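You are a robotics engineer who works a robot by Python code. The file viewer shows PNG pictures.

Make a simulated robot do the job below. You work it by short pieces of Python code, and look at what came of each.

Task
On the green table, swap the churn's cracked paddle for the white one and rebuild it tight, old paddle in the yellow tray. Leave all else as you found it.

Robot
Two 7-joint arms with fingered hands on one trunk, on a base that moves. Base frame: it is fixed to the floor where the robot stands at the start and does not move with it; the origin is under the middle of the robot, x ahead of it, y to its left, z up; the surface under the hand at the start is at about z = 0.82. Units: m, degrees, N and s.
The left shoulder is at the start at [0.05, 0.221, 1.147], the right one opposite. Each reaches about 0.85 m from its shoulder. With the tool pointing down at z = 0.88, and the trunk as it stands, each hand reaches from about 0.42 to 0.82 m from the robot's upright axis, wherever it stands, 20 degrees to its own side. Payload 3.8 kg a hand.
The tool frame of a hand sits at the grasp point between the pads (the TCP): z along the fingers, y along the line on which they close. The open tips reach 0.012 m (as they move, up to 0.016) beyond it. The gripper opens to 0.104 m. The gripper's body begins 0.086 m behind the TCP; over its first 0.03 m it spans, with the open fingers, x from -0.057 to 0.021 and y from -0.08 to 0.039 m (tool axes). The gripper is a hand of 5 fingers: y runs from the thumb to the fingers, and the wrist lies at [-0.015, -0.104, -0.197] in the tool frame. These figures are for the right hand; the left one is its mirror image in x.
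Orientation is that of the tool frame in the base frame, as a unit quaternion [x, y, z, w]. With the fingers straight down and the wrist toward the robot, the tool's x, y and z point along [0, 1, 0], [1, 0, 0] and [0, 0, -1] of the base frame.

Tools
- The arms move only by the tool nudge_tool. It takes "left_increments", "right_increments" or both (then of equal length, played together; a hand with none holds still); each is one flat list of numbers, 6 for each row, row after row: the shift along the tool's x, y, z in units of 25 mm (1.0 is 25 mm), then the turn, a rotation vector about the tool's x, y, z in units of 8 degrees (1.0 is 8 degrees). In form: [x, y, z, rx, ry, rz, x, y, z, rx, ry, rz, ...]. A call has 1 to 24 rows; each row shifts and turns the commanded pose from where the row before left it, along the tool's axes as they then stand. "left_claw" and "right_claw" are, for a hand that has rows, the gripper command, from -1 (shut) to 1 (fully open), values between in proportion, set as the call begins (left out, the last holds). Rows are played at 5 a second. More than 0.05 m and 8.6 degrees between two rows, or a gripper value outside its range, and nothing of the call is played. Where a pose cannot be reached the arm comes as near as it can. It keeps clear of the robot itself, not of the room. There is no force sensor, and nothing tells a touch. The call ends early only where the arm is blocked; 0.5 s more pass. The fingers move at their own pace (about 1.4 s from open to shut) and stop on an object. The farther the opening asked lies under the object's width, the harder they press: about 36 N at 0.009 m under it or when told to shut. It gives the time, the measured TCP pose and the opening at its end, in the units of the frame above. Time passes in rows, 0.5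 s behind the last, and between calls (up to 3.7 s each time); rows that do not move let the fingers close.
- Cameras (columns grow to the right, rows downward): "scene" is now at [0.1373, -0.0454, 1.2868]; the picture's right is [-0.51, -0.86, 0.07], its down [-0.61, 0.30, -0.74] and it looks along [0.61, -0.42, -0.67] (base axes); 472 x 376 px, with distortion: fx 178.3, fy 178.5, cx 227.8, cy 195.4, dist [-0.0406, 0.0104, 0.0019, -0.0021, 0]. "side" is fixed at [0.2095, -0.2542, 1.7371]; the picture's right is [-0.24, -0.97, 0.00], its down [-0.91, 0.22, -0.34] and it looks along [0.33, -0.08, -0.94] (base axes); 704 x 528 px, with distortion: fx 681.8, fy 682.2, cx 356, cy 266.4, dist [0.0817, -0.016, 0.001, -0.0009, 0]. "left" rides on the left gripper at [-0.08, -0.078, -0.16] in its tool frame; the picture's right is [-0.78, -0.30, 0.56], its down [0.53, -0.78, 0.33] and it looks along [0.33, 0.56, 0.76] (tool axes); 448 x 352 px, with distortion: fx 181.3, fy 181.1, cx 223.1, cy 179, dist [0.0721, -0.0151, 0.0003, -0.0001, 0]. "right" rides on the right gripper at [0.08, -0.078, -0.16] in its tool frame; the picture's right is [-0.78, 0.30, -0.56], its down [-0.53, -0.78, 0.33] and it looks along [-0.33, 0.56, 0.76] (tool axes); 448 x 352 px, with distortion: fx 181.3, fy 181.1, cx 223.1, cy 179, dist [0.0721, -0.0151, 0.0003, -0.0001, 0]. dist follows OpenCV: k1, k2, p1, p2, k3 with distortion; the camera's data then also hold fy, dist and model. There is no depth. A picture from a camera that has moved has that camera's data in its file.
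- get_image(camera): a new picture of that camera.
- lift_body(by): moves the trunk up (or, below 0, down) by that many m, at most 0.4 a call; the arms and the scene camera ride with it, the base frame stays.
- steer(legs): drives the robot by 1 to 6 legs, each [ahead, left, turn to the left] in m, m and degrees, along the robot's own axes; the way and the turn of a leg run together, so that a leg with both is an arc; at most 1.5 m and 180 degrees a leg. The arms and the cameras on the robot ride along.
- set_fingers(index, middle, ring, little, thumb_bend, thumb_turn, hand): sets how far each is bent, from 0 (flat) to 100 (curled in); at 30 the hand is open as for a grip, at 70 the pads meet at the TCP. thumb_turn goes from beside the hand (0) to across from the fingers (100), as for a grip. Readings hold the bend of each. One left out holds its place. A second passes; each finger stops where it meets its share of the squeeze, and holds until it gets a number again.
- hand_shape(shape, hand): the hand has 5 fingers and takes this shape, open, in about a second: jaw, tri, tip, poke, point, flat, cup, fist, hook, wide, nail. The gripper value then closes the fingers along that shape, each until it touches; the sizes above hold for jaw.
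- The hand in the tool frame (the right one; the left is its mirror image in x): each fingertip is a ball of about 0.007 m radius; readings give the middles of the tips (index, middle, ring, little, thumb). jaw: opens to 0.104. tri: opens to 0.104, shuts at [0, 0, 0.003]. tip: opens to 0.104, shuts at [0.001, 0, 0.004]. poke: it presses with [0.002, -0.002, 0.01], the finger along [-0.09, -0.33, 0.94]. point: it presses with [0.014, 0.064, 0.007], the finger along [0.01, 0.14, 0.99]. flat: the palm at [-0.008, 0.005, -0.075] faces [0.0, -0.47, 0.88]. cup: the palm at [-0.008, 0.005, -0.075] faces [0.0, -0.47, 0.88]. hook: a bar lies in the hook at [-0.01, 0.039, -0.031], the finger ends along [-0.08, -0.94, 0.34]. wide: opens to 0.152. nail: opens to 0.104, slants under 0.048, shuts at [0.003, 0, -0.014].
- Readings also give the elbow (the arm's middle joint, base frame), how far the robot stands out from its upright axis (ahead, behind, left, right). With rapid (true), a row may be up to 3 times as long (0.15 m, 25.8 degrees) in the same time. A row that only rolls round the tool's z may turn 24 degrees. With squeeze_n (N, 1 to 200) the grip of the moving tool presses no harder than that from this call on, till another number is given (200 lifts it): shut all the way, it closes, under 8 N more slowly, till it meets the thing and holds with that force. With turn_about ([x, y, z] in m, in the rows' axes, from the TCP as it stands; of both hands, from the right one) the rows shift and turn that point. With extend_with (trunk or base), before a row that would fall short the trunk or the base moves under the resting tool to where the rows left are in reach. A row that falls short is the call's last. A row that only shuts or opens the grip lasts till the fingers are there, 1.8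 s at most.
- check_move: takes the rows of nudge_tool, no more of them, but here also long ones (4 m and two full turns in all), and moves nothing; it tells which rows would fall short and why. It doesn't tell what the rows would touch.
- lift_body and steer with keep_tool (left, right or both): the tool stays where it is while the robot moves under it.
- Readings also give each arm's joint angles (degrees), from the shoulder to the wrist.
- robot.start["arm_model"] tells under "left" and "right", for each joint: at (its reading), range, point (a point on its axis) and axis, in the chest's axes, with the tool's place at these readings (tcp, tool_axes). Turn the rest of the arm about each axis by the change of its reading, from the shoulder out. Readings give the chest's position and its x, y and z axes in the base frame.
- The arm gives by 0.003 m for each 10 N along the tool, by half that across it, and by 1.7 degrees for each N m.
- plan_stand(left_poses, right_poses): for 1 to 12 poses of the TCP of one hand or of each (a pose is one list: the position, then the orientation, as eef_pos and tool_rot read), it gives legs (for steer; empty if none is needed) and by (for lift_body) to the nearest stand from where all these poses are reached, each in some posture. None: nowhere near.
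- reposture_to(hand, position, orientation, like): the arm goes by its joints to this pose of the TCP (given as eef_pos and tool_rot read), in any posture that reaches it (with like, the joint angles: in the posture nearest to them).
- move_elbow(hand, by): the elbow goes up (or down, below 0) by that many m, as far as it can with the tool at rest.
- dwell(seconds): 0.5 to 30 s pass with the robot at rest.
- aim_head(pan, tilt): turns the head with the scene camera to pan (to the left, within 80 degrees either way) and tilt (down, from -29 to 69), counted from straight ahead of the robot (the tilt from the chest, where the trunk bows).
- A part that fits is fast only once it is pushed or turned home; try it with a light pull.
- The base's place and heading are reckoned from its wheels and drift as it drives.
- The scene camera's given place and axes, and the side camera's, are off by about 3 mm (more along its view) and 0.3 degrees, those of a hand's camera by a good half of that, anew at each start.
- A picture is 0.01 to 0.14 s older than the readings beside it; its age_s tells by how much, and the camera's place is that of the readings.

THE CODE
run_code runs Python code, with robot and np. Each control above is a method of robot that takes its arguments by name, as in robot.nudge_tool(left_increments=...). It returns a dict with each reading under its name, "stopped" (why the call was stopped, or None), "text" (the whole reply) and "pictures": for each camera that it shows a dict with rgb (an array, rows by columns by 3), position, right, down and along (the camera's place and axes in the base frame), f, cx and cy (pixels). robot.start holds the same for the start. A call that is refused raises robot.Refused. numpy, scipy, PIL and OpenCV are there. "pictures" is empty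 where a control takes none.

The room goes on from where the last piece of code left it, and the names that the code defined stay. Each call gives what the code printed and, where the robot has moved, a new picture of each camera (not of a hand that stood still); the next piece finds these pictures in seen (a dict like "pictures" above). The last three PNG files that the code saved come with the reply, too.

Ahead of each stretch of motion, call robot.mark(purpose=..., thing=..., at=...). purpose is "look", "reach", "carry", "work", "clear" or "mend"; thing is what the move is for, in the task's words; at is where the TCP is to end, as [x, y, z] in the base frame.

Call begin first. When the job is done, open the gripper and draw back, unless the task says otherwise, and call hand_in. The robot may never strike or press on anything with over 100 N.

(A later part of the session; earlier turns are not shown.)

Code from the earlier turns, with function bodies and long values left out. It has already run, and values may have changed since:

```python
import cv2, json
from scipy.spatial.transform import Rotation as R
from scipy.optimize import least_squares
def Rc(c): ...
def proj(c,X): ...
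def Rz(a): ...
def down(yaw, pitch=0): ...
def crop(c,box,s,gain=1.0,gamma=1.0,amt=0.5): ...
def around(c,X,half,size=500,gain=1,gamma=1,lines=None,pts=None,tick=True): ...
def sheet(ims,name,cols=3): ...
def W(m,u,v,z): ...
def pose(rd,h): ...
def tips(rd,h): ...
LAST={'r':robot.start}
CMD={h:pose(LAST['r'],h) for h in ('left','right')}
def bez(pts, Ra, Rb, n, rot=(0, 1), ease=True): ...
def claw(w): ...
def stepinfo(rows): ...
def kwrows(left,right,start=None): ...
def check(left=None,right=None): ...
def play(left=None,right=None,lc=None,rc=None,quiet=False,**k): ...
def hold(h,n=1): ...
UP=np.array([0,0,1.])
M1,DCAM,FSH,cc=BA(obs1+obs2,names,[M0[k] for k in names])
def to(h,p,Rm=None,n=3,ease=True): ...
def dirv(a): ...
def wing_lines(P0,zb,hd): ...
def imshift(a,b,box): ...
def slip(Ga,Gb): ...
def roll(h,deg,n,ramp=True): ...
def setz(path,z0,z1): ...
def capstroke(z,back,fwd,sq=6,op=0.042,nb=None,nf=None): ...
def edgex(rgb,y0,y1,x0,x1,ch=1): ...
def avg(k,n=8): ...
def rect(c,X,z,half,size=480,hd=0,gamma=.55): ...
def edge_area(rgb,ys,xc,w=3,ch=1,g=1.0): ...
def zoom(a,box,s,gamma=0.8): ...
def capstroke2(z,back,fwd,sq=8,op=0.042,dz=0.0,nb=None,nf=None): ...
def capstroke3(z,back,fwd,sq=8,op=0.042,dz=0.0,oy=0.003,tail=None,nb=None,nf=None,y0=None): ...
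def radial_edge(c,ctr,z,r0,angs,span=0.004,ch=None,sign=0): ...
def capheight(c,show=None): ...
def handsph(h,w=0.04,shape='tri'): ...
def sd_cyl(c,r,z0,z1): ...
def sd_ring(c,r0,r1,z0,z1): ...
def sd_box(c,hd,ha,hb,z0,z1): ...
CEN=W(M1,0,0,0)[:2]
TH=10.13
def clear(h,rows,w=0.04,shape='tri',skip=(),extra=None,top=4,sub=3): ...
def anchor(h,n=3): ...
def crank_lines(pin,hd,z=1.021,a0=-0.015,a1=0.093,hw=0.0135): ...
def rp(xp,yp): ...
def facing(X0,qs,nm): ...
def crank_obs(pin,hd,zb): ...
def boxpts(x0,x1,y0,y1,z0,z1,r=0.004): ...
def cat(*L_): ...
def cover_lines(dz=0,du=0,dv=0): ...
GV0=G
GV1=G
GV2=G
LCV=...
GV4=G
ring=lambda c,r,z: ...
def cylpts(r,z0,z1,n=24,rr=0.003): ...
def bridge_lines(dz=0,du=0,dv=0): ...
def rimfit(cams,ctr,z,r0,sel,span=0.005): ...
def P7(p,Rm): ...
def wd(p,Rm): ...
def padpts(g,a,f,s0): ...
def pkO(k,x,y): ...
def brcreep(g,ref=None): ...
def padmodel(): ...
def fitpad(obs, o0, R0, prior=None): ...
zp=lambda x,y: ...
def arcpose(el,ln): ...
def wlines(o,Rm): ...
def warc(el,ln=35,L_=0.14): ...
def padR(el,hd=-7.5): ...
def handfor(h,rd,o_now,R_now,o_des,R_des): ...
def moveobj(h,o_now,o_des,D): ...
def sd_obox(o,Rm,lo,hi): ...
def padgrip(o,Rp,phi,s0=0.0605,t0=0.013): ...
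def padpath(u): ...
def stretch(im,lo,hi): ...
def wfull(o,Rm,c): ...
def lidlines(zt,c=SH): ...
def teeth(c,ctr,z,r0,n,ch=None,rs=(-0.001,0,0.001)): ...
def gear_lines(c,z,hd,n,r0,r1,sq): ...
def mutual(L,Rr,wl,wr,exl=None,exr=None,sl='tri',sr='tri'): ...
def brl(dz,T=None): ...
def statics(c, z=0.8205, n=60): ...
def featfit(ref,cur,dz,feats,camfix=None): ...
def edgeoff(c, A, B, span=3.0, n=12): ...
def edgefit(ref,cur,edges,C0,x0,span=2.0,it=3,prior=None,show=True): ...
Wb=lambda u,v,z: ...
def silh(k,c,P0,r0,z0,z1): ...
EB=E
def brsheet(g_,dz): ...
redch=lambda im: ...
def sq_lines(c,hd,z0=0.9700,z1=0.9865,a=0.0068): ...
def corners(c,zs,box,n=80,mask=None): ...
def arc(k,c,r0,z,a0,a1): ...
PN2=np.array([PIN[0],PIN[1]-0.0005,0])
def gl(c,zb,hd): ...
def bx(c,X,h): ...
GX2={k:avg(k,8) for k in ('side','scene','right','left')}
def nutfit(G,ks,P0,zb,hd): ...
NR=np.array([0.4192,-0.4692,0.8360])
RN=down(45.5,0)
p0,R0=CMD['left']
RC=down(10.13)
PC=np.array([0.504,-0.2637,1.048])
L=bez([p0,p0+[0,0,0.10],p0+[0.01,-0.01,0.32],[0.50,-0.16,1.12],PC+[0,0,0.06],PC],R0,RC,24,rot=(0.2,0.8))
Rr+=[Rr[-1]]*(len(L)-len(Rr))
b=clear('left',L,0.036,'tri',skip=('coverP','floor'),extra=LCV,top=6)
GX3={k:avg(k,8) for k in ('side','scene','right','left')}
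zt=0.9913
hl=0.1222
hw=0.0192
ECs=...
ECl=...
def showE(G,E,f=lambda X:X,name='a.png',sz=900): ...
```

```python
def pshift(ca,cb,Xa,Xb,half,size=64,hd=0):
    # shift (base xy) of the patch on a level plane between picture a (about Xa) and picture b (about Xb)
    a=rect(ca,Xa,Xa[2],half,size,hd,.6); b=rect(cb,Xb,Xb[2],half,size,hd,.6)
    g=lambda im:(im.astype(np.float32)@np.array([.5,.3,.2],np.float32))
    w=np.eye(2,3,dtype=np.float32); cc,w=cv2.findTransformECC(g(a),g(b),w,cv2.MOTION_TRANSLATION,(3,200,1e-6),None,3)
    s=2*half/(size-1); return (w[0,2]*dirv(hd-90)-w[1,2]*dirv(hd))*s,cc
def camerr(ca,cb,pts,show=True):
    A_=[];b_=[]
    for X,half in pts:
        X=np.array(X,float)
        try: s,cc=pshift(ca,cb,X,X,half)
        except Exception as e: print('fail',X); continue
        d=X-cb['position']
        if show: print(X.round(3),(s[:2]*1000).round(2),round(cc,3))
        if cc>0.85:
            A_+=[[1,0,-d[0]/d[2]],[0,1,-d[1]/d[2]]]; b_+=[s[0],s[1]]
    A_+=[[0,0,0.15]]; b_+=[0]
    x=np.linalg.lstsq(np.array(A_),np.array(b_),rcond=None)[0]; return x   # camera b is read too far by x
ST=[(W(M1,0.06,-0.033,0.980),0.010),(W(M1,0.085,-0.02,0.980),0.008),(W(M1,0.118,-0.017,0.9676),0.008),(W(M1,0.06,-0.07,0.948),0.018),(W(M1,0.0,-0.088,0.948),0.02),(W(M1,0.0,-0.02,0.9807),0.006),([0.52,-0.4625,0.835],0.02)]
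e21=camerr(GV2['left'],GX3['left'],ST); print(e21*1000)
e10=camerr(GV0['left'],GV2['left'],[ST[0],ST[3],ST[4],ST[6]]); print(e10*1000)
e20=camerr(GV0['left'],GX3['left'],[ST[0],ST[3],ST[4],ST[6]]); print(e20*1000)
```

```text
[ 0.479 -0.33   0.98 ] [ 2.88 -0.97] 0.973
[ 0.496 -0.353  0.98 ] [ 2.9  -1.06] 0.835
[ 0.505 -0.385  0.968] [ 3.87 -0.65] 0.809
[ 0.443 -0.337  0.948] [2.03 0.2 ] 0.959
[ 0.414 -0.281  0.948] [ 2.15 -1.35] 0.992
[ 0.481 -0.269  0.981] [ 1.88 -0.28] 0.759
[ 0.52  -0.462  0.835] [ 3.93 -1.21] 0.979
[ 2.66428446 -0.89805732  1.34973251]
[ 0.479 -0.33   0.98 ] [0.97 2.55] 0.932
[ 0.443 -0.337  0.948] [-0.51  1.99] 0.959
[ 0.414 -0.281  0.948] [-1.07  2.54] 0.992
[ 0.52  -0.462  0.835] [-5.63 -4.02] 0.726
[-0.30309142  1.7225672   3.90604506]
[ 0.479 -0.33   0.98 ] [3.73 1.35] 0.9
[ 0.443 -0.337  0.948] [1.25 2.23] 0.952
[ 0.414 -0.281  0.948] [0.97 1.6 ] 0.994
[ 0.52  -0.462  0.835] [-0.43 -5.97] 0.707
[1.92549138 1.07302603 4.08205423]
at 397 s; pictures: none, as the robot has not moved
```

```python
ECs=[('side',W(M1,-.118,hw,zt),W(M1,-.098,hw,zt)),('side',W(M1,-.096,hw,zt),W(M1,-.078,hw,zt)),('side',W(M1,.07,hw,zt),W(M1,.094,hw,zt)),('side',W(M1,.096,hw,zt),W(M1,.118,hw,zt)),
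     ('side',W(M1,-hl,.0,zt),W(M1,-hl,.016,zt)),('side',W(M1,hl,.011,zt),W(M1,hl,.017,zt))]
ECl=[('left',W(M1,.085,hw,zt),W(M1,.118,hw,zt)),('left',W(M1,hl,-.016,zt),W(M1,hl,.016,zt)),('left',W(M1,-hl,-.015,zt),W(M1,-hl,.005,zt)),('left',W(M1,.02,-hw,0.9825),W(M1,.05,-hw,0.9825)),('left',W(M1,.055,-hw,0.9825),W(M1,.08,-hw,0.9825)),('left',W(M1,.02,hw,zt),W(M1,.032,hw,zt))]
C0=np.r_[CEN[:2],zt]
def mv(c,e): c=dict(c); c['position']=np.array(c['position'])-e; return c
def coverfit(G,dz,e,E=ECs+ECl,ref=GV0):
    cur=dict(G); cur['left']=mv(G['left'],e)
    x,f=edgefit(ref,cur,E,C0,np.array([0,0,dz,0,0,0.]),span=2.5,prior=[.005,.005,.003,.02,.02,.02])
    print('shift mm',(x[:3]*1000).round(2),'rot deg',np.degrees(x[3:]).round(2))
    for nm,u in (('L',-.108),('big',.054),('R',.108)):
        X=W(M1,u,0,0.9676); d=f(X)-X; print(' ',nm,'du,dv,dz',np.round([d@dirv(TH-90)*1000,d@dirv(TH)*1000,d[2]*1000],2))
    return x,f
x,f=coverfit(GX3,0.056,e20)
x,f=coverfit(GX3,0.056,e20,ECs)
x,f=coverfit(GV2,0.067,e10)
x,f=coverfit(GV2,0.067,e10,ECs)
x,f=coverfit(GV1,0.010,e10*0,ECs)
```

```text
bias [0.1, 0.1, 0.1, 0.1, 0.3, -0.1, 1.8, -2.0, 1.4, 2.3, 2.7, 1.4]
res [0.1, 0.2, 0.9, 1.0, 0.1, 0.1, -0.1, -0.1, -0.1, -0.6, -0.1, -0.1]
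shift mm [-1.18  0.67 55.62] rot deg [-2.51 -0.93 -1.46]
  L du,dv,dz [ 0.37  1.91 50.7 ]
  big du,dv,dz [ 0.15 -2.24 58.12]
  R du,dv,dz [ 0.08 -3.63 60.59]
bias [0.1, 0.1, 0.1, 0.1, 0.3, -0.1]
res [-0.0, 0.0, -0.0, -0.0, 0.0, -0.1]
shift mm [-1.24 -0.22 57.72] rot deg [-0.22 -0.08 -0.12]
  L du,dv,dz [ 0.1  -1.01 57.28]
  big du,dv,dz [ 0.1  -1.36 57.94]
  R du,dv,dz [ 0.1  -1.48 58.16]
bias [0.1, 0.1, 0.1, 0.1, 0.3, -0.1, 1.8, -2.0, 1.4, 2.3, 2.7, 1.4]
res [0.0, 0.2, 1.4, 1.6, 0.1, -0.0, -0.2, -0.1, -0.0, -0.2, -0.1, -0.5]
shift mm [-1.42 -1.49 66.84] rot deg [ 0.23 -0.11 -0.54]
  L du,dv,dz [ 1.14 -0.57 67.23]
  big du,dv,dz [ 1.13 -2.11 66.65]
  R du,dv,dz [ 1.13 -2.62 66.46]
bias [0.1, 0.1, 0.1, 0.1, 0.3, -0.1]
res [0.0, -0.0, -0.0, 0.0, -0.0, -0.0]
shift mm [-0.51 -1.27 66.96] rot deg [ 0.02  0.01 -0.13]
  L du,dv,dz [ 1.15 -0.47 67.01]
  big du,dv,dz [ 1.15 -0.85 66.94]
  R du,dv,dz [ 1.15 -0.98 66.92]
bias [0.1, 0.1, 0.1, 0.1, 0.3, -0.1]
res [-0.0, -0.0, 0.0, -0.0, 0.0, -0.0]
shift mm [-0.33 -0.11 10.15] rot deg [-0.22 -0.04  0.48]
  L du,dv,dz [ 0.14 -1.25  9.73]
  big du,dv,dz [ 0.14  0.12 10.36]
  R du,dv,dz [ 0.13  0.57 10.57]
at 397 s; pictures: none, as the robot has not moved
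```

```python
FE=[('Rhole',W(M1,.108,0,zt),9),('cornerF',W(M1,hl,hw,zt),8),('cornerN',W(M1,hl,-hw,zt),7),('cen',W(M1,0,0,zt),7),('Lhole',W(M1,-.108,0,zt),5),('cornerL',W(M1,-hl,-hw,zt),6),('foot',W(M1,.095,-hw,0.975),7)]
def inhand(ca,cb,dz,FE=FE):
    # motion of the cover relative to the camera, from picture a to picture b, in a's base axes
    P_=[];U_=[]
    for nm,X,h in FE:
        X=X+[0,0,dz]
        try: s,cc=imshift(ca['rgb'],cb['rgb'],bx(ca,X,h))
        except Exception: print(nm,'fail'); continue
        print(' ',nm,s,cc,end=';')
        if cc>0.9: P_.append(X); U_.append(proj(ca,X)[0]+s)
    P_=np.array(P_); U_=np.array(U_); C=C0+[0,0,dz]
    o=least_squares(lambda y:(proj(ca,C+R.from_rotvec(y[3:]).apply(P_-C)+y[:3])-U_).ravel(),np.zeros(6),x_scale=1e-3,loss='soft_l1',f_scale=.3)
    print('\n  ->',(o.x[:3]*1000).round(2),np.degrees(o.x[3:]).round(2),'res',o.fun.round(1).tolist()); return o.x
a1=inhand(GV0['left'],GV2['left'],0.0); a2=inhand(GV2['left'],GX3['left'],0.067); a3=inhand(GV0['left'],GX3['left'],0.0)
for n in ('GV0','GV2','GX3'):
    c=globals()[n]['left']; print(n,np.array(c['position']).round(4),np.degrees(R.from_matrix(Rc(c).T@Rc(GV0['left'])).as_rotvec()).round(2))
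```

```text
Rhole [4.12 5.58] 0.927;  cornerF [0.74 2.74] 0.572;  cornerN [-0.61 -0.36] 0.993;  cen [1.18 0.83] 0.978;  Lhole [5.43 0.89] 0.772;cornerL fail
  foot [0.31 1.41] 0.969;
  -> [-11.37 -16.94  26.87] [25.03  0.18  9.09] res [-0.5, -2.5, 0.1, 3.7, 0.0, -0.0, 0.2, -0.0]
  Rhole [1.1  1.73] 0.995;  cornerF [ 0.51 -0.07] 0.864;  cornerN [0.45 0.73] 0.997;  cen [0.66 2.92] 0.992;  Lhole [0.24 2.43] 0.765;cornerL fail
  foot [1.87 1.78] 0.967;
  -> [-4.22 -1.87  2.74] [3.85 4.22 2.94] res [-0.0, 0.2, 0.2, -0.2, 0.0, -0.0, -0.2, -0.0]
  Rhole [4.62 7.3 ] 0.956;  cornerF [3.34 7.05] 0.56;  cornerN [0.23 0.87] 0.998;  cen [2.46 4.2 ] 0.98;Lhole fail
cornerL fail
  foot [-4.7   9.64] 0.97;
  -> [-2.9   1.26 -5.78] [-8.43 31.19 -3.4 ] res [-1.7, 0.0, -0.0, -0.1, -0.0, -0.2, 9.2, 0.2]
GV0 [ 0.4409 -0.3582  1.1482] [0. 0. 0.]
GV2 [ 0.4402 -0.3586  1.2168] [0.05 0.08 0.07]
GX3 [ 0.4433 -0.3567  1.2083] [-0.17 -0.25 -0.21]
at 397 s; pictures: none, as the robot has not moved
```

```python
def cream(c):
    m=c['rgb'].astype(np.float32).min(2); ref=np.percentile(m[175:200,290:320],70)
    v=np.clip((m/ref-0.62)/0.3,0,1); o=dict(c); o['rgb']=np.repeat((v*255).astype(np.uint8)[...,None],3,2); return o
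ims=[]
for a_,b_ in ((GX2,GX3),(GV4,GV2),(GV0,GV2),(GV0,GX3)):
    A_=cream(a_['left'])['rgb']; B_=cream(b_['left'])['rgb']
    o=dict(a_['left']); o['rgb']=np.stack([A_[...,0],B_[...,0],B_[...,0]],2); ims.append(crop(o,(145,120,380,290),4))
sheet(ims,'a.png',2)
```

```text
at 397 s; pictures: a.png
```

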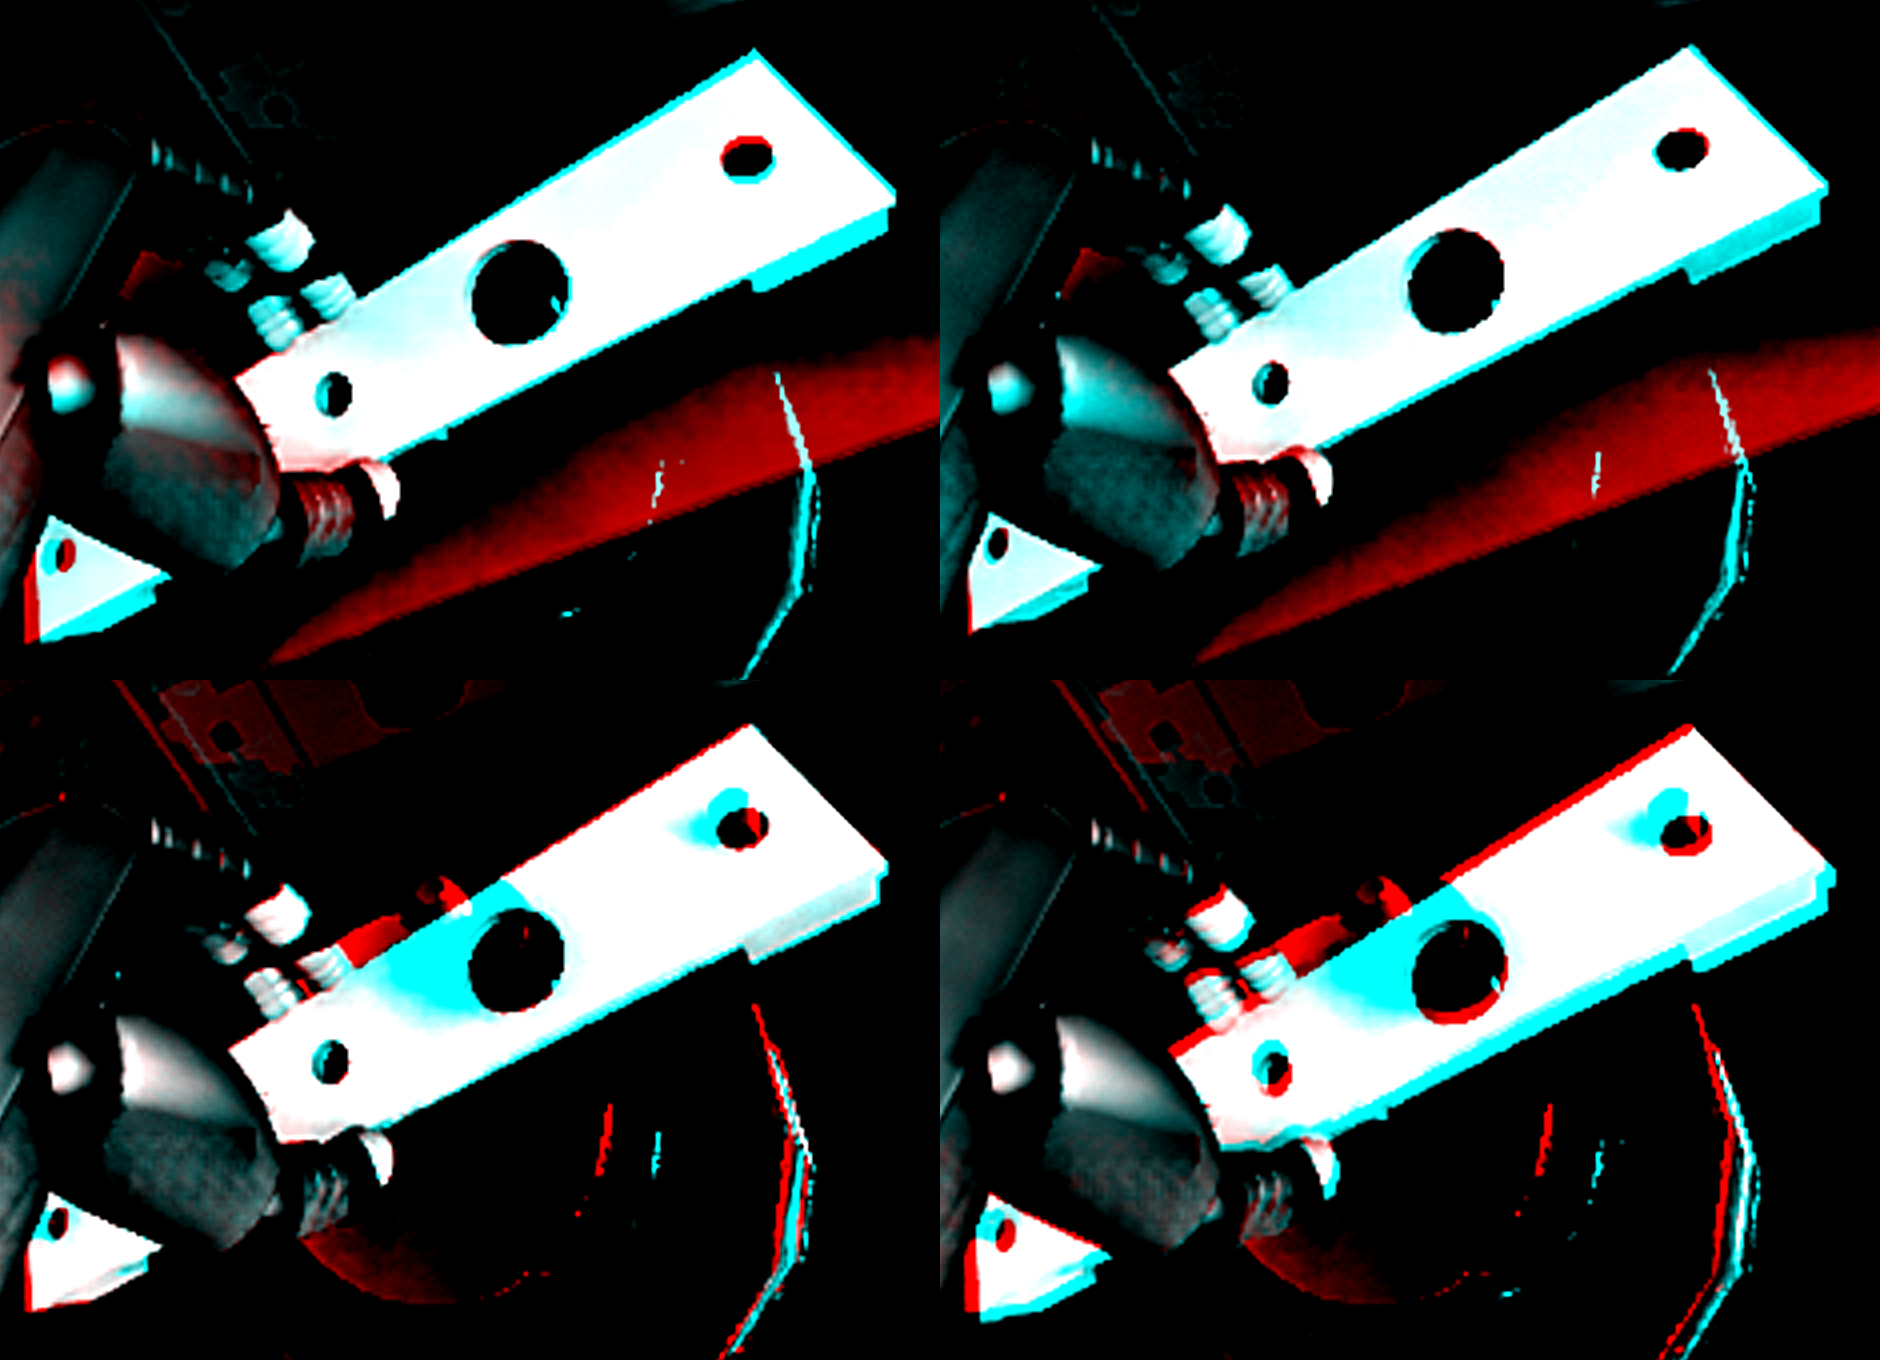

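```python
def holes(c,guess):
    # centres of the dark part of each hole, from the cream mask
    m=c['rgb'].astype(np.float32).min(2); out=[]
    for (u,v),h in guess:
        u0,v0=int(round(u)),int(round(v)); S=8
        p=cv2.resize(m[v0-h:v0+h+1,u0-h:u0+h+1],None,fx=S,fy=S,interpolation=cv2.INTER_CUBIC)
        hi=np.percentile(p,75); lo=p[(h-2)*S:(h+3)*S,(h-2)*S:(h+3)*S].min()
        n,lab,st,ce=cv2.connectedComponentsWithStats((p<(hi+lo)/2).astype(np.uint8))
        k=1+np.argmin(np.linalg.norm(ce[1:]-(h+.5)*S,axis=1)); out.append((ce[k]+.5)/S-.5+[u0-h,v0-h]); print(st[k,4]//(S*S),end=' ')
    return np.array(out)
HS={}
for n,g in (('GV4',[((330,157),10),((274,190),17),((227,216),8),((159,256),6)]),('GV2',[((331,157),10),((274,190),17),((228,216),8),((159,256),6)]),('GX2',[((332,160),10),((275,193),17),((228,218),8),((159,258),6)]),('GX3',[((332,159),10),((275,193),17),((228,218),8),((161,258),6)])):
    HS[n]=holes(globals()[n]['left'],g); print(n,HS[n].round(2).tolist())
ED=[(W(M1,.03,hw,zt),W(M1,.05,hw,zt)),(W(M1,.09,hw,zt),W(M1,.118,hw,zt)),(W(M1,hl,.002,zt),W(M1,hl,.016,zt)),(W(M1,hl,-.016,zt),W(M1,hl,-.002,zt)),(W(M1,-hl,-.015,zt),W(M1,-hl,.0,zt))]
ca=GV0['left']; HP=np.array([W(M1,u,0,zt) for u in (.108,.054,0,-.108)]); print(proj(ca,HP).round(1))
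def relpose(na,nb,w=(1,0.3,1,1),prior=0.03):
    U=proj(ca,HP)+HS[nb]-HS[na]; w=np.array(w)[:,None]
    o=least_squares(lambda y:np.r_[((proj(ca,C0+R.from_rotvec(y[3:]).apply(HP-C0)+y[:3])-U)*w).ravel(),y[3:]@dirv(TH-90)/0.001,y[:3]/0.003*0.3],np.zeros(6),x_scale=1e-3)
    y=o.x; print(na,nb,'du,dv,dz',np.round([y[:3]@dirv(TH-90)*1000,y[:3]@dirv(TH)*1000,y[2]*1000],2),'tilt about v, yaw',np.degrees([y[3:]@dirv(TH),y[5]]).round(2),o.fun[:8].round(1)); return y
for a_,b_ in (('GV4','GV2'),('GX2','GX3'),('GV2','GX3'),('GV4','GX2')): relpose(a_,b_)
```

```text
87 463 48 24 GV4 [[329.43, 157.31], [273.39, 190.18], [228.18, 215.72], [158.32, 256.18]]
86 422 37 24 GV2 [[330.52, 156.8], [273.93, 190.12], [228.61, 215.81], [159.22, 255.21]]
91 473 53 26 GX2 [[331.88, 160.37], [274.9, 193.14], [228.65, 218.04], [157.72, 258.41]]
87 434 37 20 GX3 [[331.47, 158.68], [274.23, 192.93], [229.35, 218.63], [160.92, 258.59]]
[[328.9 152.7]
 [271.  186.6]
 [225.8 213.5]
 [156.5 255.6]]
GV4 GV2 du,dv,dz [ 0.52 -0.12  0.27] tilt about v, yaw [-0.72 -0.46] [ 0.1  0.1 -0.  -0.  -0.1 -0.3  0.1  0.2]
GX2 GX3 du,dv,dz [ 0.07 -0.31 -0.71] tilt about v, yaw [-2.1   0.07] [ 0.   0.1  0.1 -0.  -0.2 -0.2  0.1  0.1]
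GV2 GX3 du,dv,dz [-0.57 -3.   -0.66] tilt about v, yaw [-0.97  0.35] [-0.  -0.1  0.1 -0.1  0.1  0.1 -0.1 -0.1]
GV4 GX2 du,dv,dz [-0.09 -2.85  0.36] tilt about v, yaw [ 0.37 -0.2 ] [-0.  -0.  -0.  -0.1  0.1  0.1 -0.  -0.1]
at 397 s; pictures: none, as the robot has not moved
```

```python
def coverfit2(G,dz,tilt,E=ECs,ref=GV0):
    x0=np.r_[0,0,dz,np.radians(tilt)*dirv(TH)]
    x,f=edgefit(ref,G,E,C0,x0,span=2.5,prior=[.005,.005,.0002,.0005,.0005,.03])
    print('shift mm',(x[:3]*1000).round(2),'rot deg',np.degrees(x[3:]).round(2))
    for nm,u in (('L',-.108),('big',.054),('R',.108)):
        X=W(M1,u,0,0.9676); d=f(X)-X; print(' ',nm,'du,dv,dz',np.round([d@dirv(TH-90)*1000,d@dirv(TH)*1000,d[2]*1000],2))
    return x,f
for dz in (0.056,0.057,0.058): x,f=coverfit2(GX3,dz,-1.9)
x,f=coverfit2(GV2,0.067,-0.7)
r=LAST['r']; T=tips(r,'right'); print(T)
cr=GX3['right']
a=np.linspace(0,2*np.pi,40)
def ball(c,X,rr=0.007):
    v=X-c['position']; e1=np.cross(v,UP); e1/=np.linalg.norm(e1); e2=np.cross(v,e1); e2/=np.linalg.norm(e2)
    return (X+rr*(np.cos(a)[:,None]*e1+np.sin(a)[:,None]*e2),(255,255,0))
P1=NR+[0.0003,0.0010,0]
sheet([around(cr,NR,0.045,800,gamma=.6,lines=wing_lines(P1,0.8205,45.5)+[ball(cr,T[0]),ball(cr,T[4]),(np.array([T[0],T[4]]),(255,0,255))]),around(GX3['side'],NR,0.045,800,gamma=.6,lines=wing_lines(NR,0.8205,45.5)+[ball(GX3['side'],T[0]),ball(GX3['side'],T[4])])],'a.png',2)
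Rm=pose(r,'right')[1]; print('nut in hand',((np.r_[P1[:2],0.8205]-pose(r,'right')[0])@Rm*1000).round(1))
```

```text
bias [0.1, 0.1, 0.1, 0.1, 0.3, -0.1]
res [-0.0, 0.0, -0.0, -0.0, 0.1, -0.1]
shift mm [-0.61  0.52 56.01] rot deg [-1.87 -0.33 -0.86]
  L du,dv,dz [ 0.24  1.1  52.44]
  big du,dv,dz [ 0.13 -1.32 57.82]
  R du,dv,dz [ 0.1  -2.13 59.61]
bias [0.1, 0.1, 0.1, 0.1, 0.3, -0.1]
res [0.0, 0.0, -0.0, -0.0, -0.1, 0.1]
shift mm [-1.04  0.51 56.99] rot deg [-1.87 -0.33 -0.86]
  L du,dv,dz [ 0.17  0.67 53.42]
  big du,dv,dz [ 0.07 -1.75 58.79]
  R du,dv,dz [ 3.000e-02 -2.550e+00  6.058e+01]
bias [0.1, 0.1, 0.1, 0.1, 0.3, -0.1]
res [0.0, 0.0, -0.0, -0.0, -0.2, 0.3]
shift mm [-1.48  0.5  57.97] rot deg [-1.87 -0.33 -0.85]
  L du,dv,dz [ 0.1   0.24 54.41]
  big du,dv,dz [-1.000e-02 -2.180e+00  5.977e+01]
  R du,dv,dz [-4.000e-02 -2.980e+00  6.156e+01]
bias [0.1, 0.1, 0.1, 0.1, 0.3, -0.1]
res [0.0, -0.0, -0.0, 0.0, -0.1, 0.1]
shift mm [-0.57 -0.95 66.98] rot deg [-0.69 -0.12 -0.46]
  L du,dv,dz [ 1.13  0.13 65.67]
  big du,dv,dz [ 1.12 -1.16 67.64]
  R du,dv,dz [ 1.11 -1.59 68.3 ]
[[ 0.44033083 -0.44631578  0.8330188 ]
 [ 0.4207651  -0.47718307  0.88347514]
 [ 0.4309129  -0.4926687   0.8922334 ]
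 [ 0.43800289 -0.50157881  0.8985113 ]
 [ 0.39388058 -0.4924967   0.83267706]]
nut in hand [-0.7  1.8 16.1]
at 397 s; pictures: a.png
```

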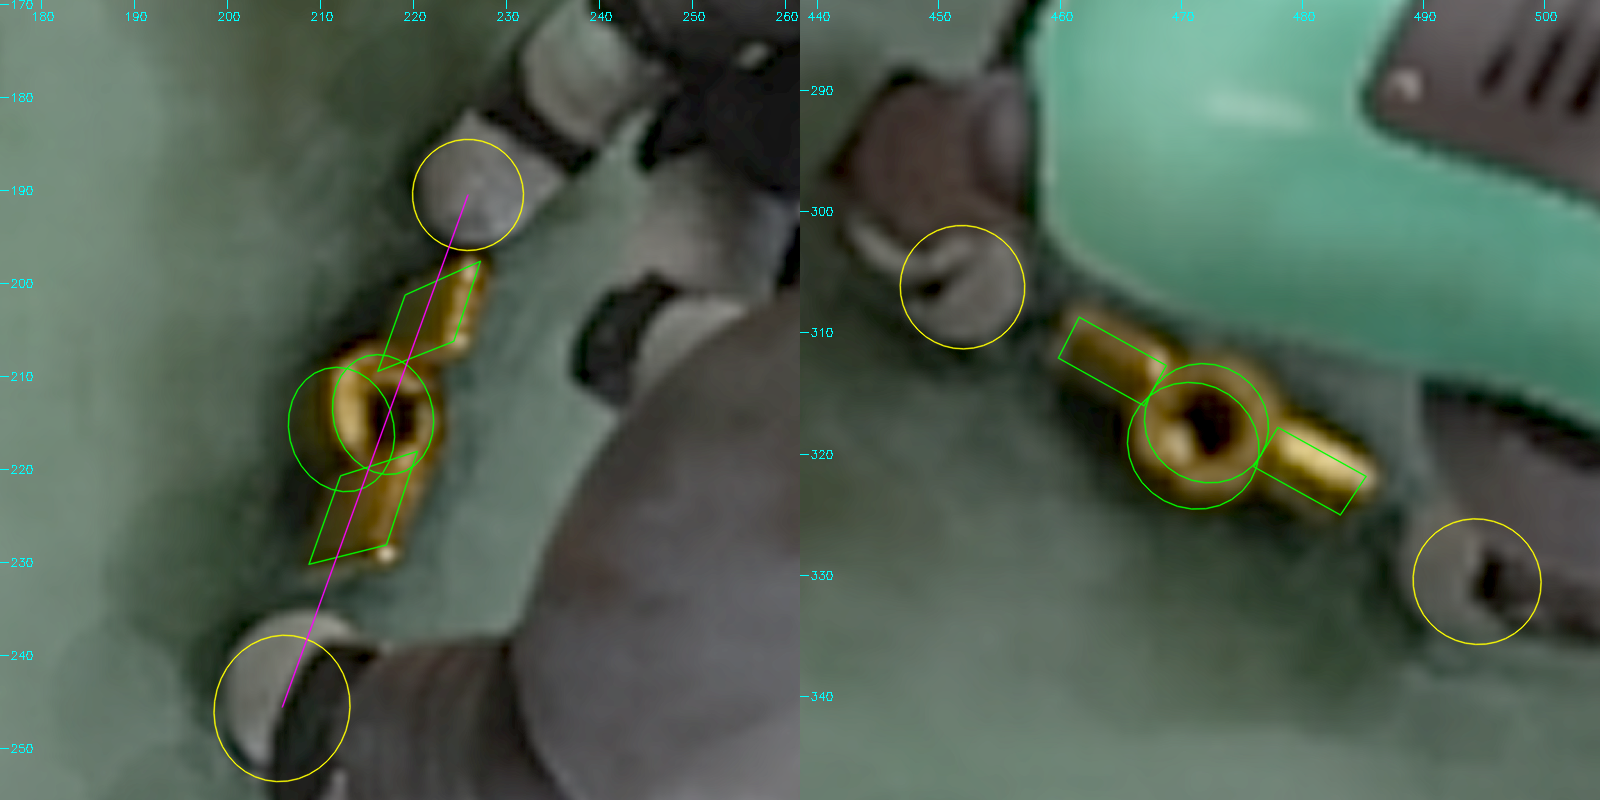

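```python
robot.mark(purpose='reach',thing='right wing nut',at=list(NR))
r=play(None,hold('right',1),rc=-1,squeeze_n=7)
GX4={k:avg(k,6) for k in ('side','right')}
D=Rz(0.7)@R.from_rotvec(np.radians(1.9)*dirv(TH)).as_matrix()
Pn,Rn=moveobj('left',C0+[-0.0008,0.0004,0.0565],C0+[0.0004,0.0,0.0460],D)
L=to('left',Pn+[0,0,0.005],Rn,3)+[(Pn+[0,0,0.002],Rn),(Pn,Rn)]
SB=np.array([0.485,-0.455,0.975]); RSB=down(68)
Rr=bez([NR,NR+[0,0,0.06],SB+[-0.04,-0.01,-0.01],SB],CMD['right'][1],RSB,10,rot=(0.3,1))
L+=[L[-1]]*(len(Rr)-len(L))
LN=cylpts(0.018,-0.006,0.016)
clear('right',Rr,0.036,'tip',skip=('nutR','floor'),extra=LN,top=5)
mutual(L,Rr,0.036,0.036,exl=LCV,exr=LN,sr='tip')
sheet([around(GX4['right'],NR,0.045,700,gamma=.6,lines=wing_lines(P1,0.8205,45.5)),around(GX4['side'],NR,0.045,700,gamma=.6,lines=wing_lines(NR,0.8205,45.5))],'a.png',2)
```

```text
t 398.2 stopped None
  right cmd [ 0.4192 -0.4692  0.836 ] err mm [-1.5  0.   0.4] deg [ 0.2 -0.1 -0.3] open 0.0325 q [83, 84, -112, 98, 120, -29, -56] tips [-0.0002, 0.0232, 0.0042] [-0.0002, -0.025, 0.0039]
right clear: [('knob', 29, 'curled', 0.0), ('bridge', 35, 'finger', 9.0), ('studR', 37, 'finger', 9.0), ('lugR', 39, 'finger', 9.0), ('crank', 49, 'finger', 0.0)]
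mutual mm [106, 94, 83, 74, 63, 50, 37, 28, 21, 16]
at 398 s; pictures: scene, right, side, a.png
```

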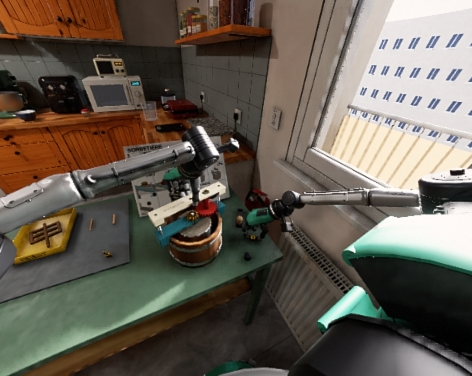

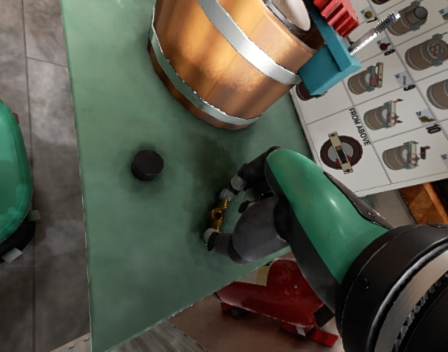

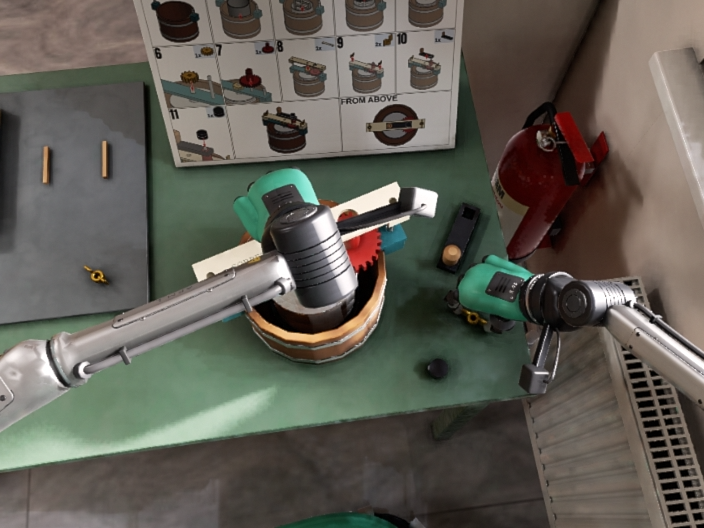

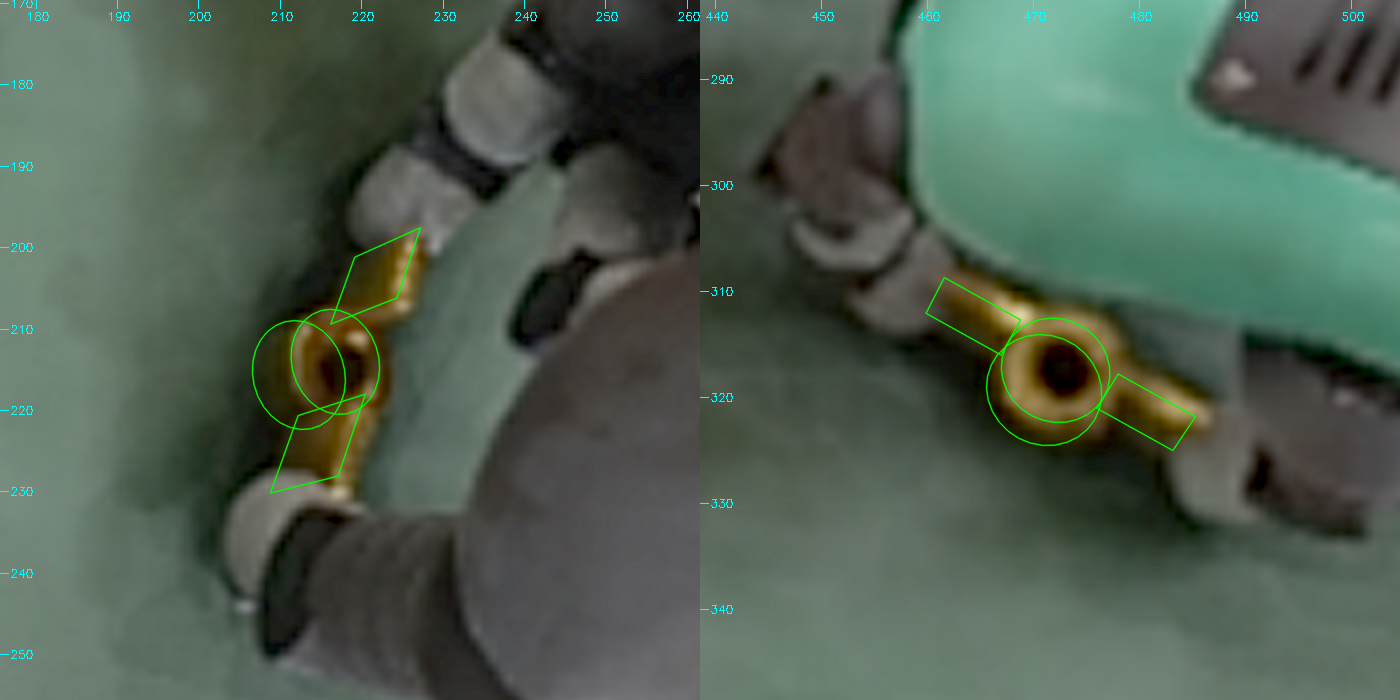

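```python
SB=np.array([0.455,-0.495,0.945]); RSB=down(55)
Rr=bez([NR,NR+[0,0,0.05],SB+[-0.02,0.01,-0.02],SB],CMD['right'][1],RSB,7,rot=(0.3,1))
L=L[:7]
clear('right',Rr,0.036,'tip',skip=('nutR','floor'),extra=LN,top=5)
mutual(L+[(Pn-[0,0,z_],Rn) for z_ in (.02,.046)],Rr,0.036,0.036,exl=LCV,exr=LN,sr='tip')
robot.mark(purpose='carry',thing='cover onto the churn (right wing nut brought near)',at=list(Pn.round(4)))
r=play(L,Rr)
GX5={k:avg(k,8) for k in ('side','scene','right','left')}
HS['GX5']=None
x,f=coverfit2(GX5,0.046,0.0)
sheet([crop(GX5['left'],(150,110,390,310),3,1,.8),around(GX5['right'],W(M1,0.08,0,1.01),0.07,720,gamma=.7,lines=cover_lines(0.046)),around(GX5['side'],np.r_[CEN[:2],1.03],0.15,720,gamma=.7,lines=cover_lines(0.046)),around(GX5['scene'],np.r_[CEN[:2],1.01],0.15,720,gamma=.7,lines=cover_lines(0.046))],'a.png',2)
```

```text
right clear: [('knob', 31, 'curled', 0.0), ('crank', 49, 'finger', 0.0), ('cap', 57, 'LOAD', 0.0), ('lugR', 62, 'finger', 2.7), ('bridge', 62, 'finger', 3.3)]
mutual mm [104, 93, 84, 81, 75, 71, 69, 66, 65]
t 400.1 stopped None
  left cmd [ 0.5052 -0.2641  1.0375] err mm [ 1.4 -0.5 -0.5] deg [-0.3 -0.3 -0.1] open 0.0292 q [94, -11, -91, 68, 54, -91, 89] tips [-0.0092, 0.0179, 0.0045] [0.0009, -0.0304, 0.0034]
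  right cmd [ 0.455 -0.495  0.945] err mm [-0.5 -0.4  1.3] deg [ 0.1 -0.3 -0.3] open 0.0325 q [90, 84, -101, 92, 122, -53, -61] tips [-0.0002, 0.0232, 0.0042] [-0.0002, -0.025, 0.0039]
bias [0.1, 0.1, 0.1, 0.1, 0.3, -0.1]
res [0.0, -0.0, -0.0, 0.0, -0.3, 0.4]
shift mm [3.000e-02 3.000e-01 4.597e+01] rot deg [ 0.    0.   -0.96]
  L du,dv,dz [-0.28  1.89 45.97]
  big du,dv,dz [-0.3  -0.82 45.97]
  R du,dv,dz [-0.31 -1.73 45.97]
at 400 s; pictures: scene, right, left, side, a.png
```

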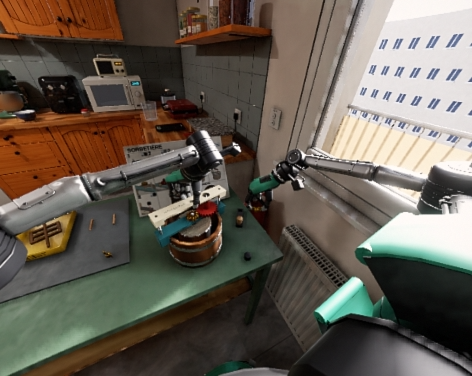

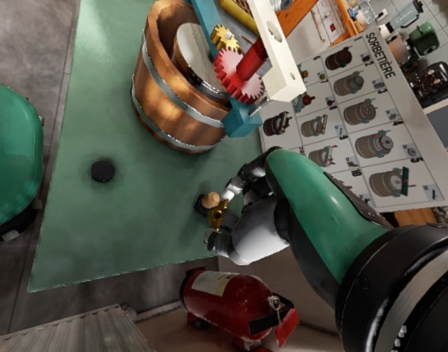

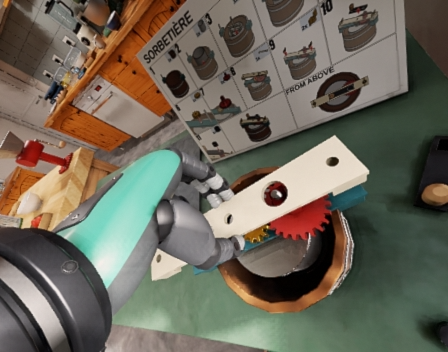

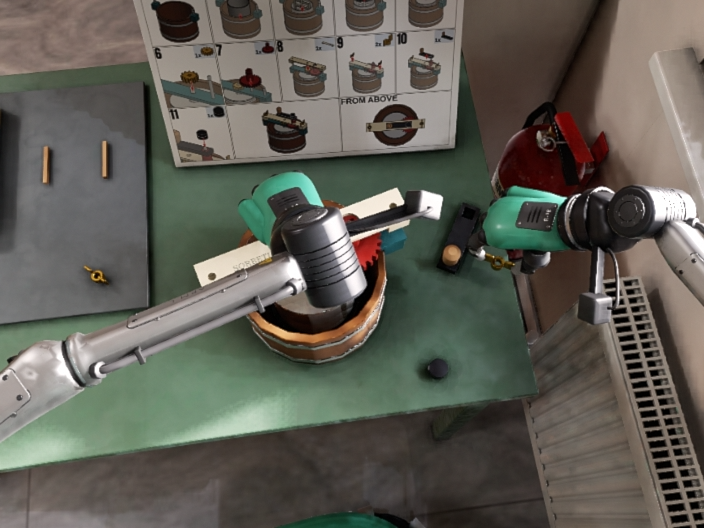

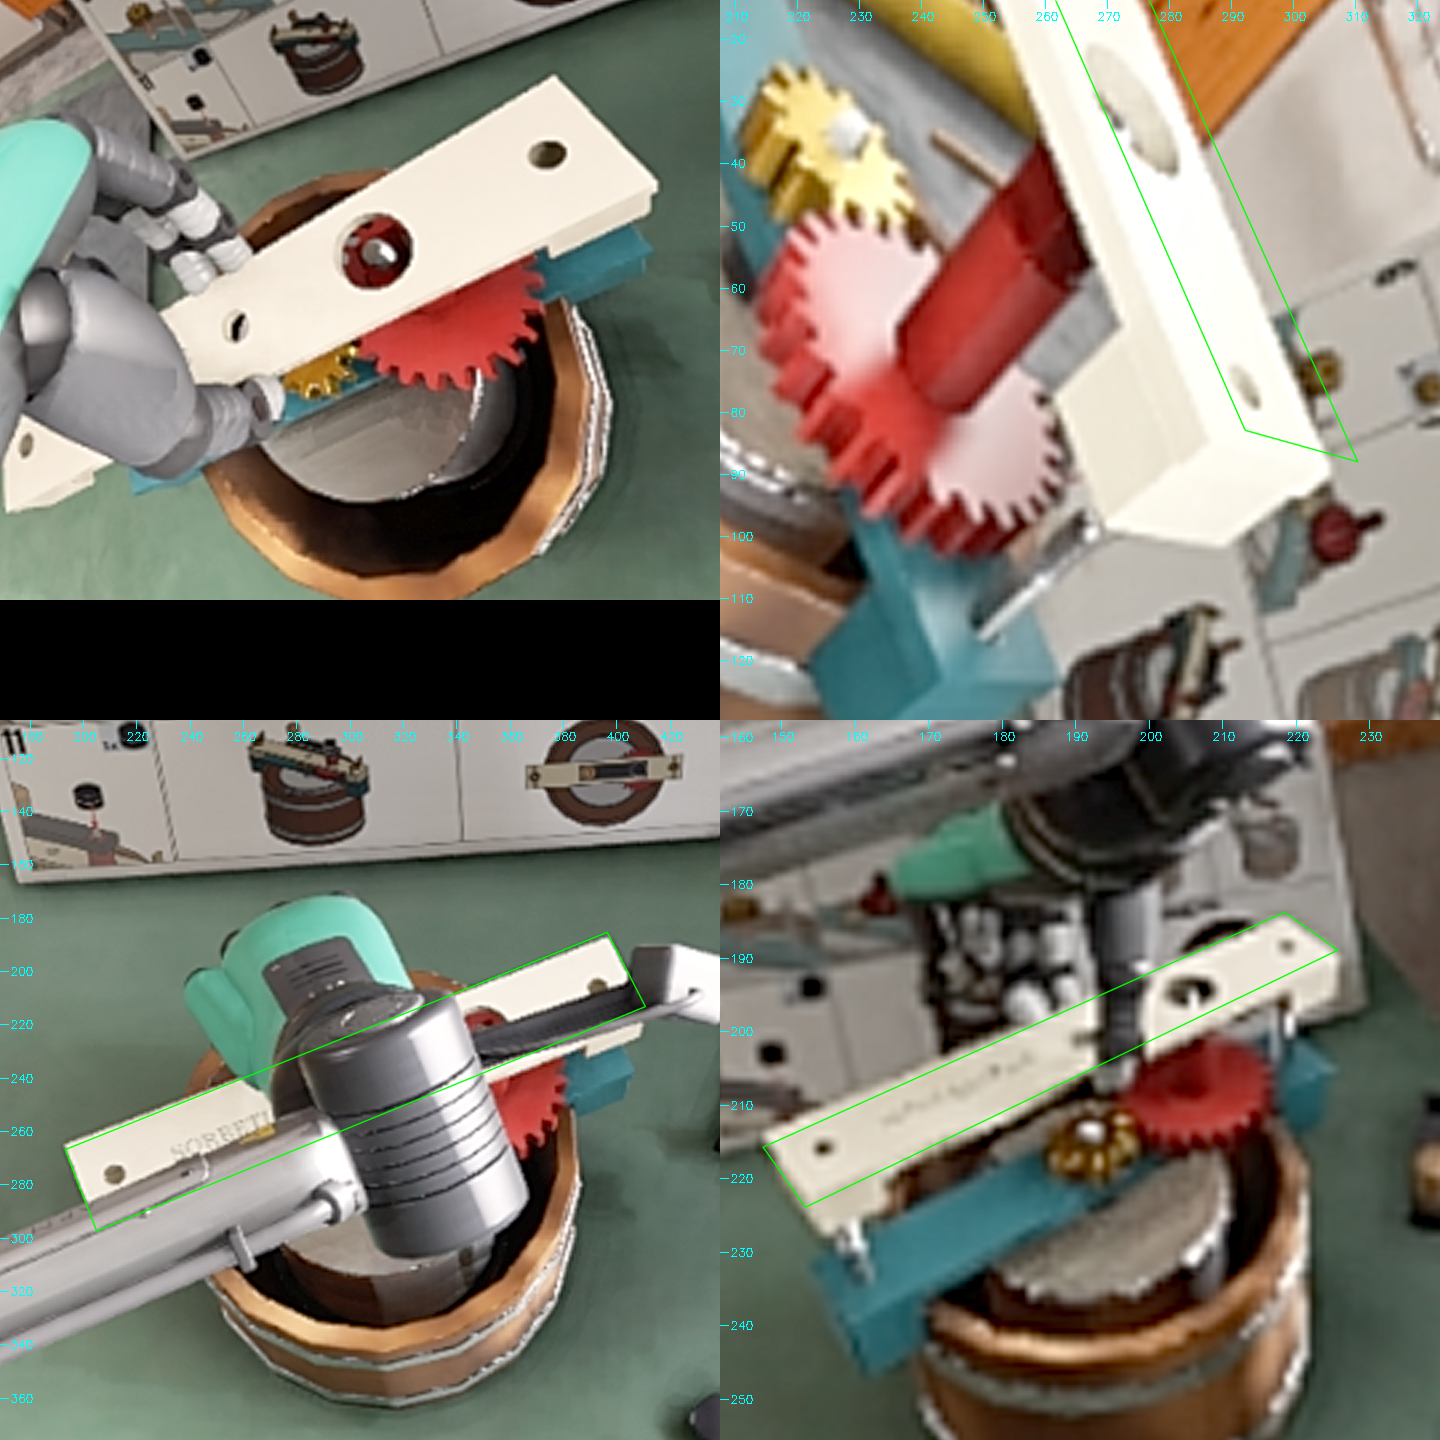

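```python
HS['GX5']=holes(GX5['left'],[((332,161),10),((275,193),17),((228,218),8),((159,258),6)]); print(HS['GX5'].round(2))
for a_,b_ in (('GX2','GX5'),('GX3','GX5'),('GV2','GX5')): relpose(a_,b_)
print(LAST['r']['left_fingertips'])
def box_lines(u0,u1,v0,v1,z0,z1,f=lambda X:X):
    c=[(u0,v0),(u1,v0),(u1,v1),(u0,v1),(u0,v0)]
    return [np.array([f(W(M1,a_,b_,z)) for a_,b_ in c]) for z in (z0,z1)]+[np.array([f(W(M1,a_,b_,z0)),f(W(M1,a_,b_,z1))]) for a_,b_ in c[:4]]
cr=GX5['right']
g=lambda X:X+[0,0,0.046]
ln=box_lines(-hl,hl,-hw,hw,0.9825,zt,g)+box_lines(.0947,.121,-.018,.018,0.9676,0.9825,g)+[(l,(255,0,255)) if not isinstance(l,tuple) else l for l in bridge_lines()]+[(np.array([W(M1,.108,0,0.9676),W(M1,.108,0,1.0006)]),(255,0,0)),(np.array([np.r_[PN2[:2],0.98],np.r_[PN2[:2],1.031]]),(0,0,255))]+gl(PN2,0.969,9)
A_=cream(GX2['left'])['rgb']; B_=cream(GX5['left'])['rgb']
o=dict(GX2['left']); o['rgb']=np.stack([A_[...,0],B_[...,0],B_[...,0]],2)
sheet([around(cr,W(M1,0.08,0,1.0),0.075,950,gamma=1.2,lines=ln),crop(o,(145,120,380,290),4)],'a.png',2)
```

```text
85 459 25 25 [[332.32 161.16]
 [274.97 193.66]
 [228.58 218.74]
 [158.33 258.07]]
GX2 GX5 du,dv,dz [-0.34 -0.48 -0.01] tilt about v, yaw [-0.65 -0.5 ] [ 0.   0.  -0.1  0.1 -0.  -0.1  0.   0.1]
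GX3 GX5 du,dv,dz [-0.36 -0.26  0.8 ] tilt about v, yaw [ 1.4  -0.59] [-0.  -0.1 -0.2  0.1  0.1  0.1 -0.1 -0.1]
GV2 GX5 du,dv,dz [-0.96 -3.21  0.08] tilt about v, yaw [ 0.44 -0.24] [-0.1 -0.1 -0.1  0.   0.2  0.3 -0.1 -0.2]
[[-0.0092, 0.0179, 0.0045], [0.0085, 0.0189, 0.0044], [0.0249, -0.0049, -0.0646], [0.0369, -0.0047, -0.0709], [0.0009, -0.0304, 0.0034]]
at 400 s; pictures: a.png
```

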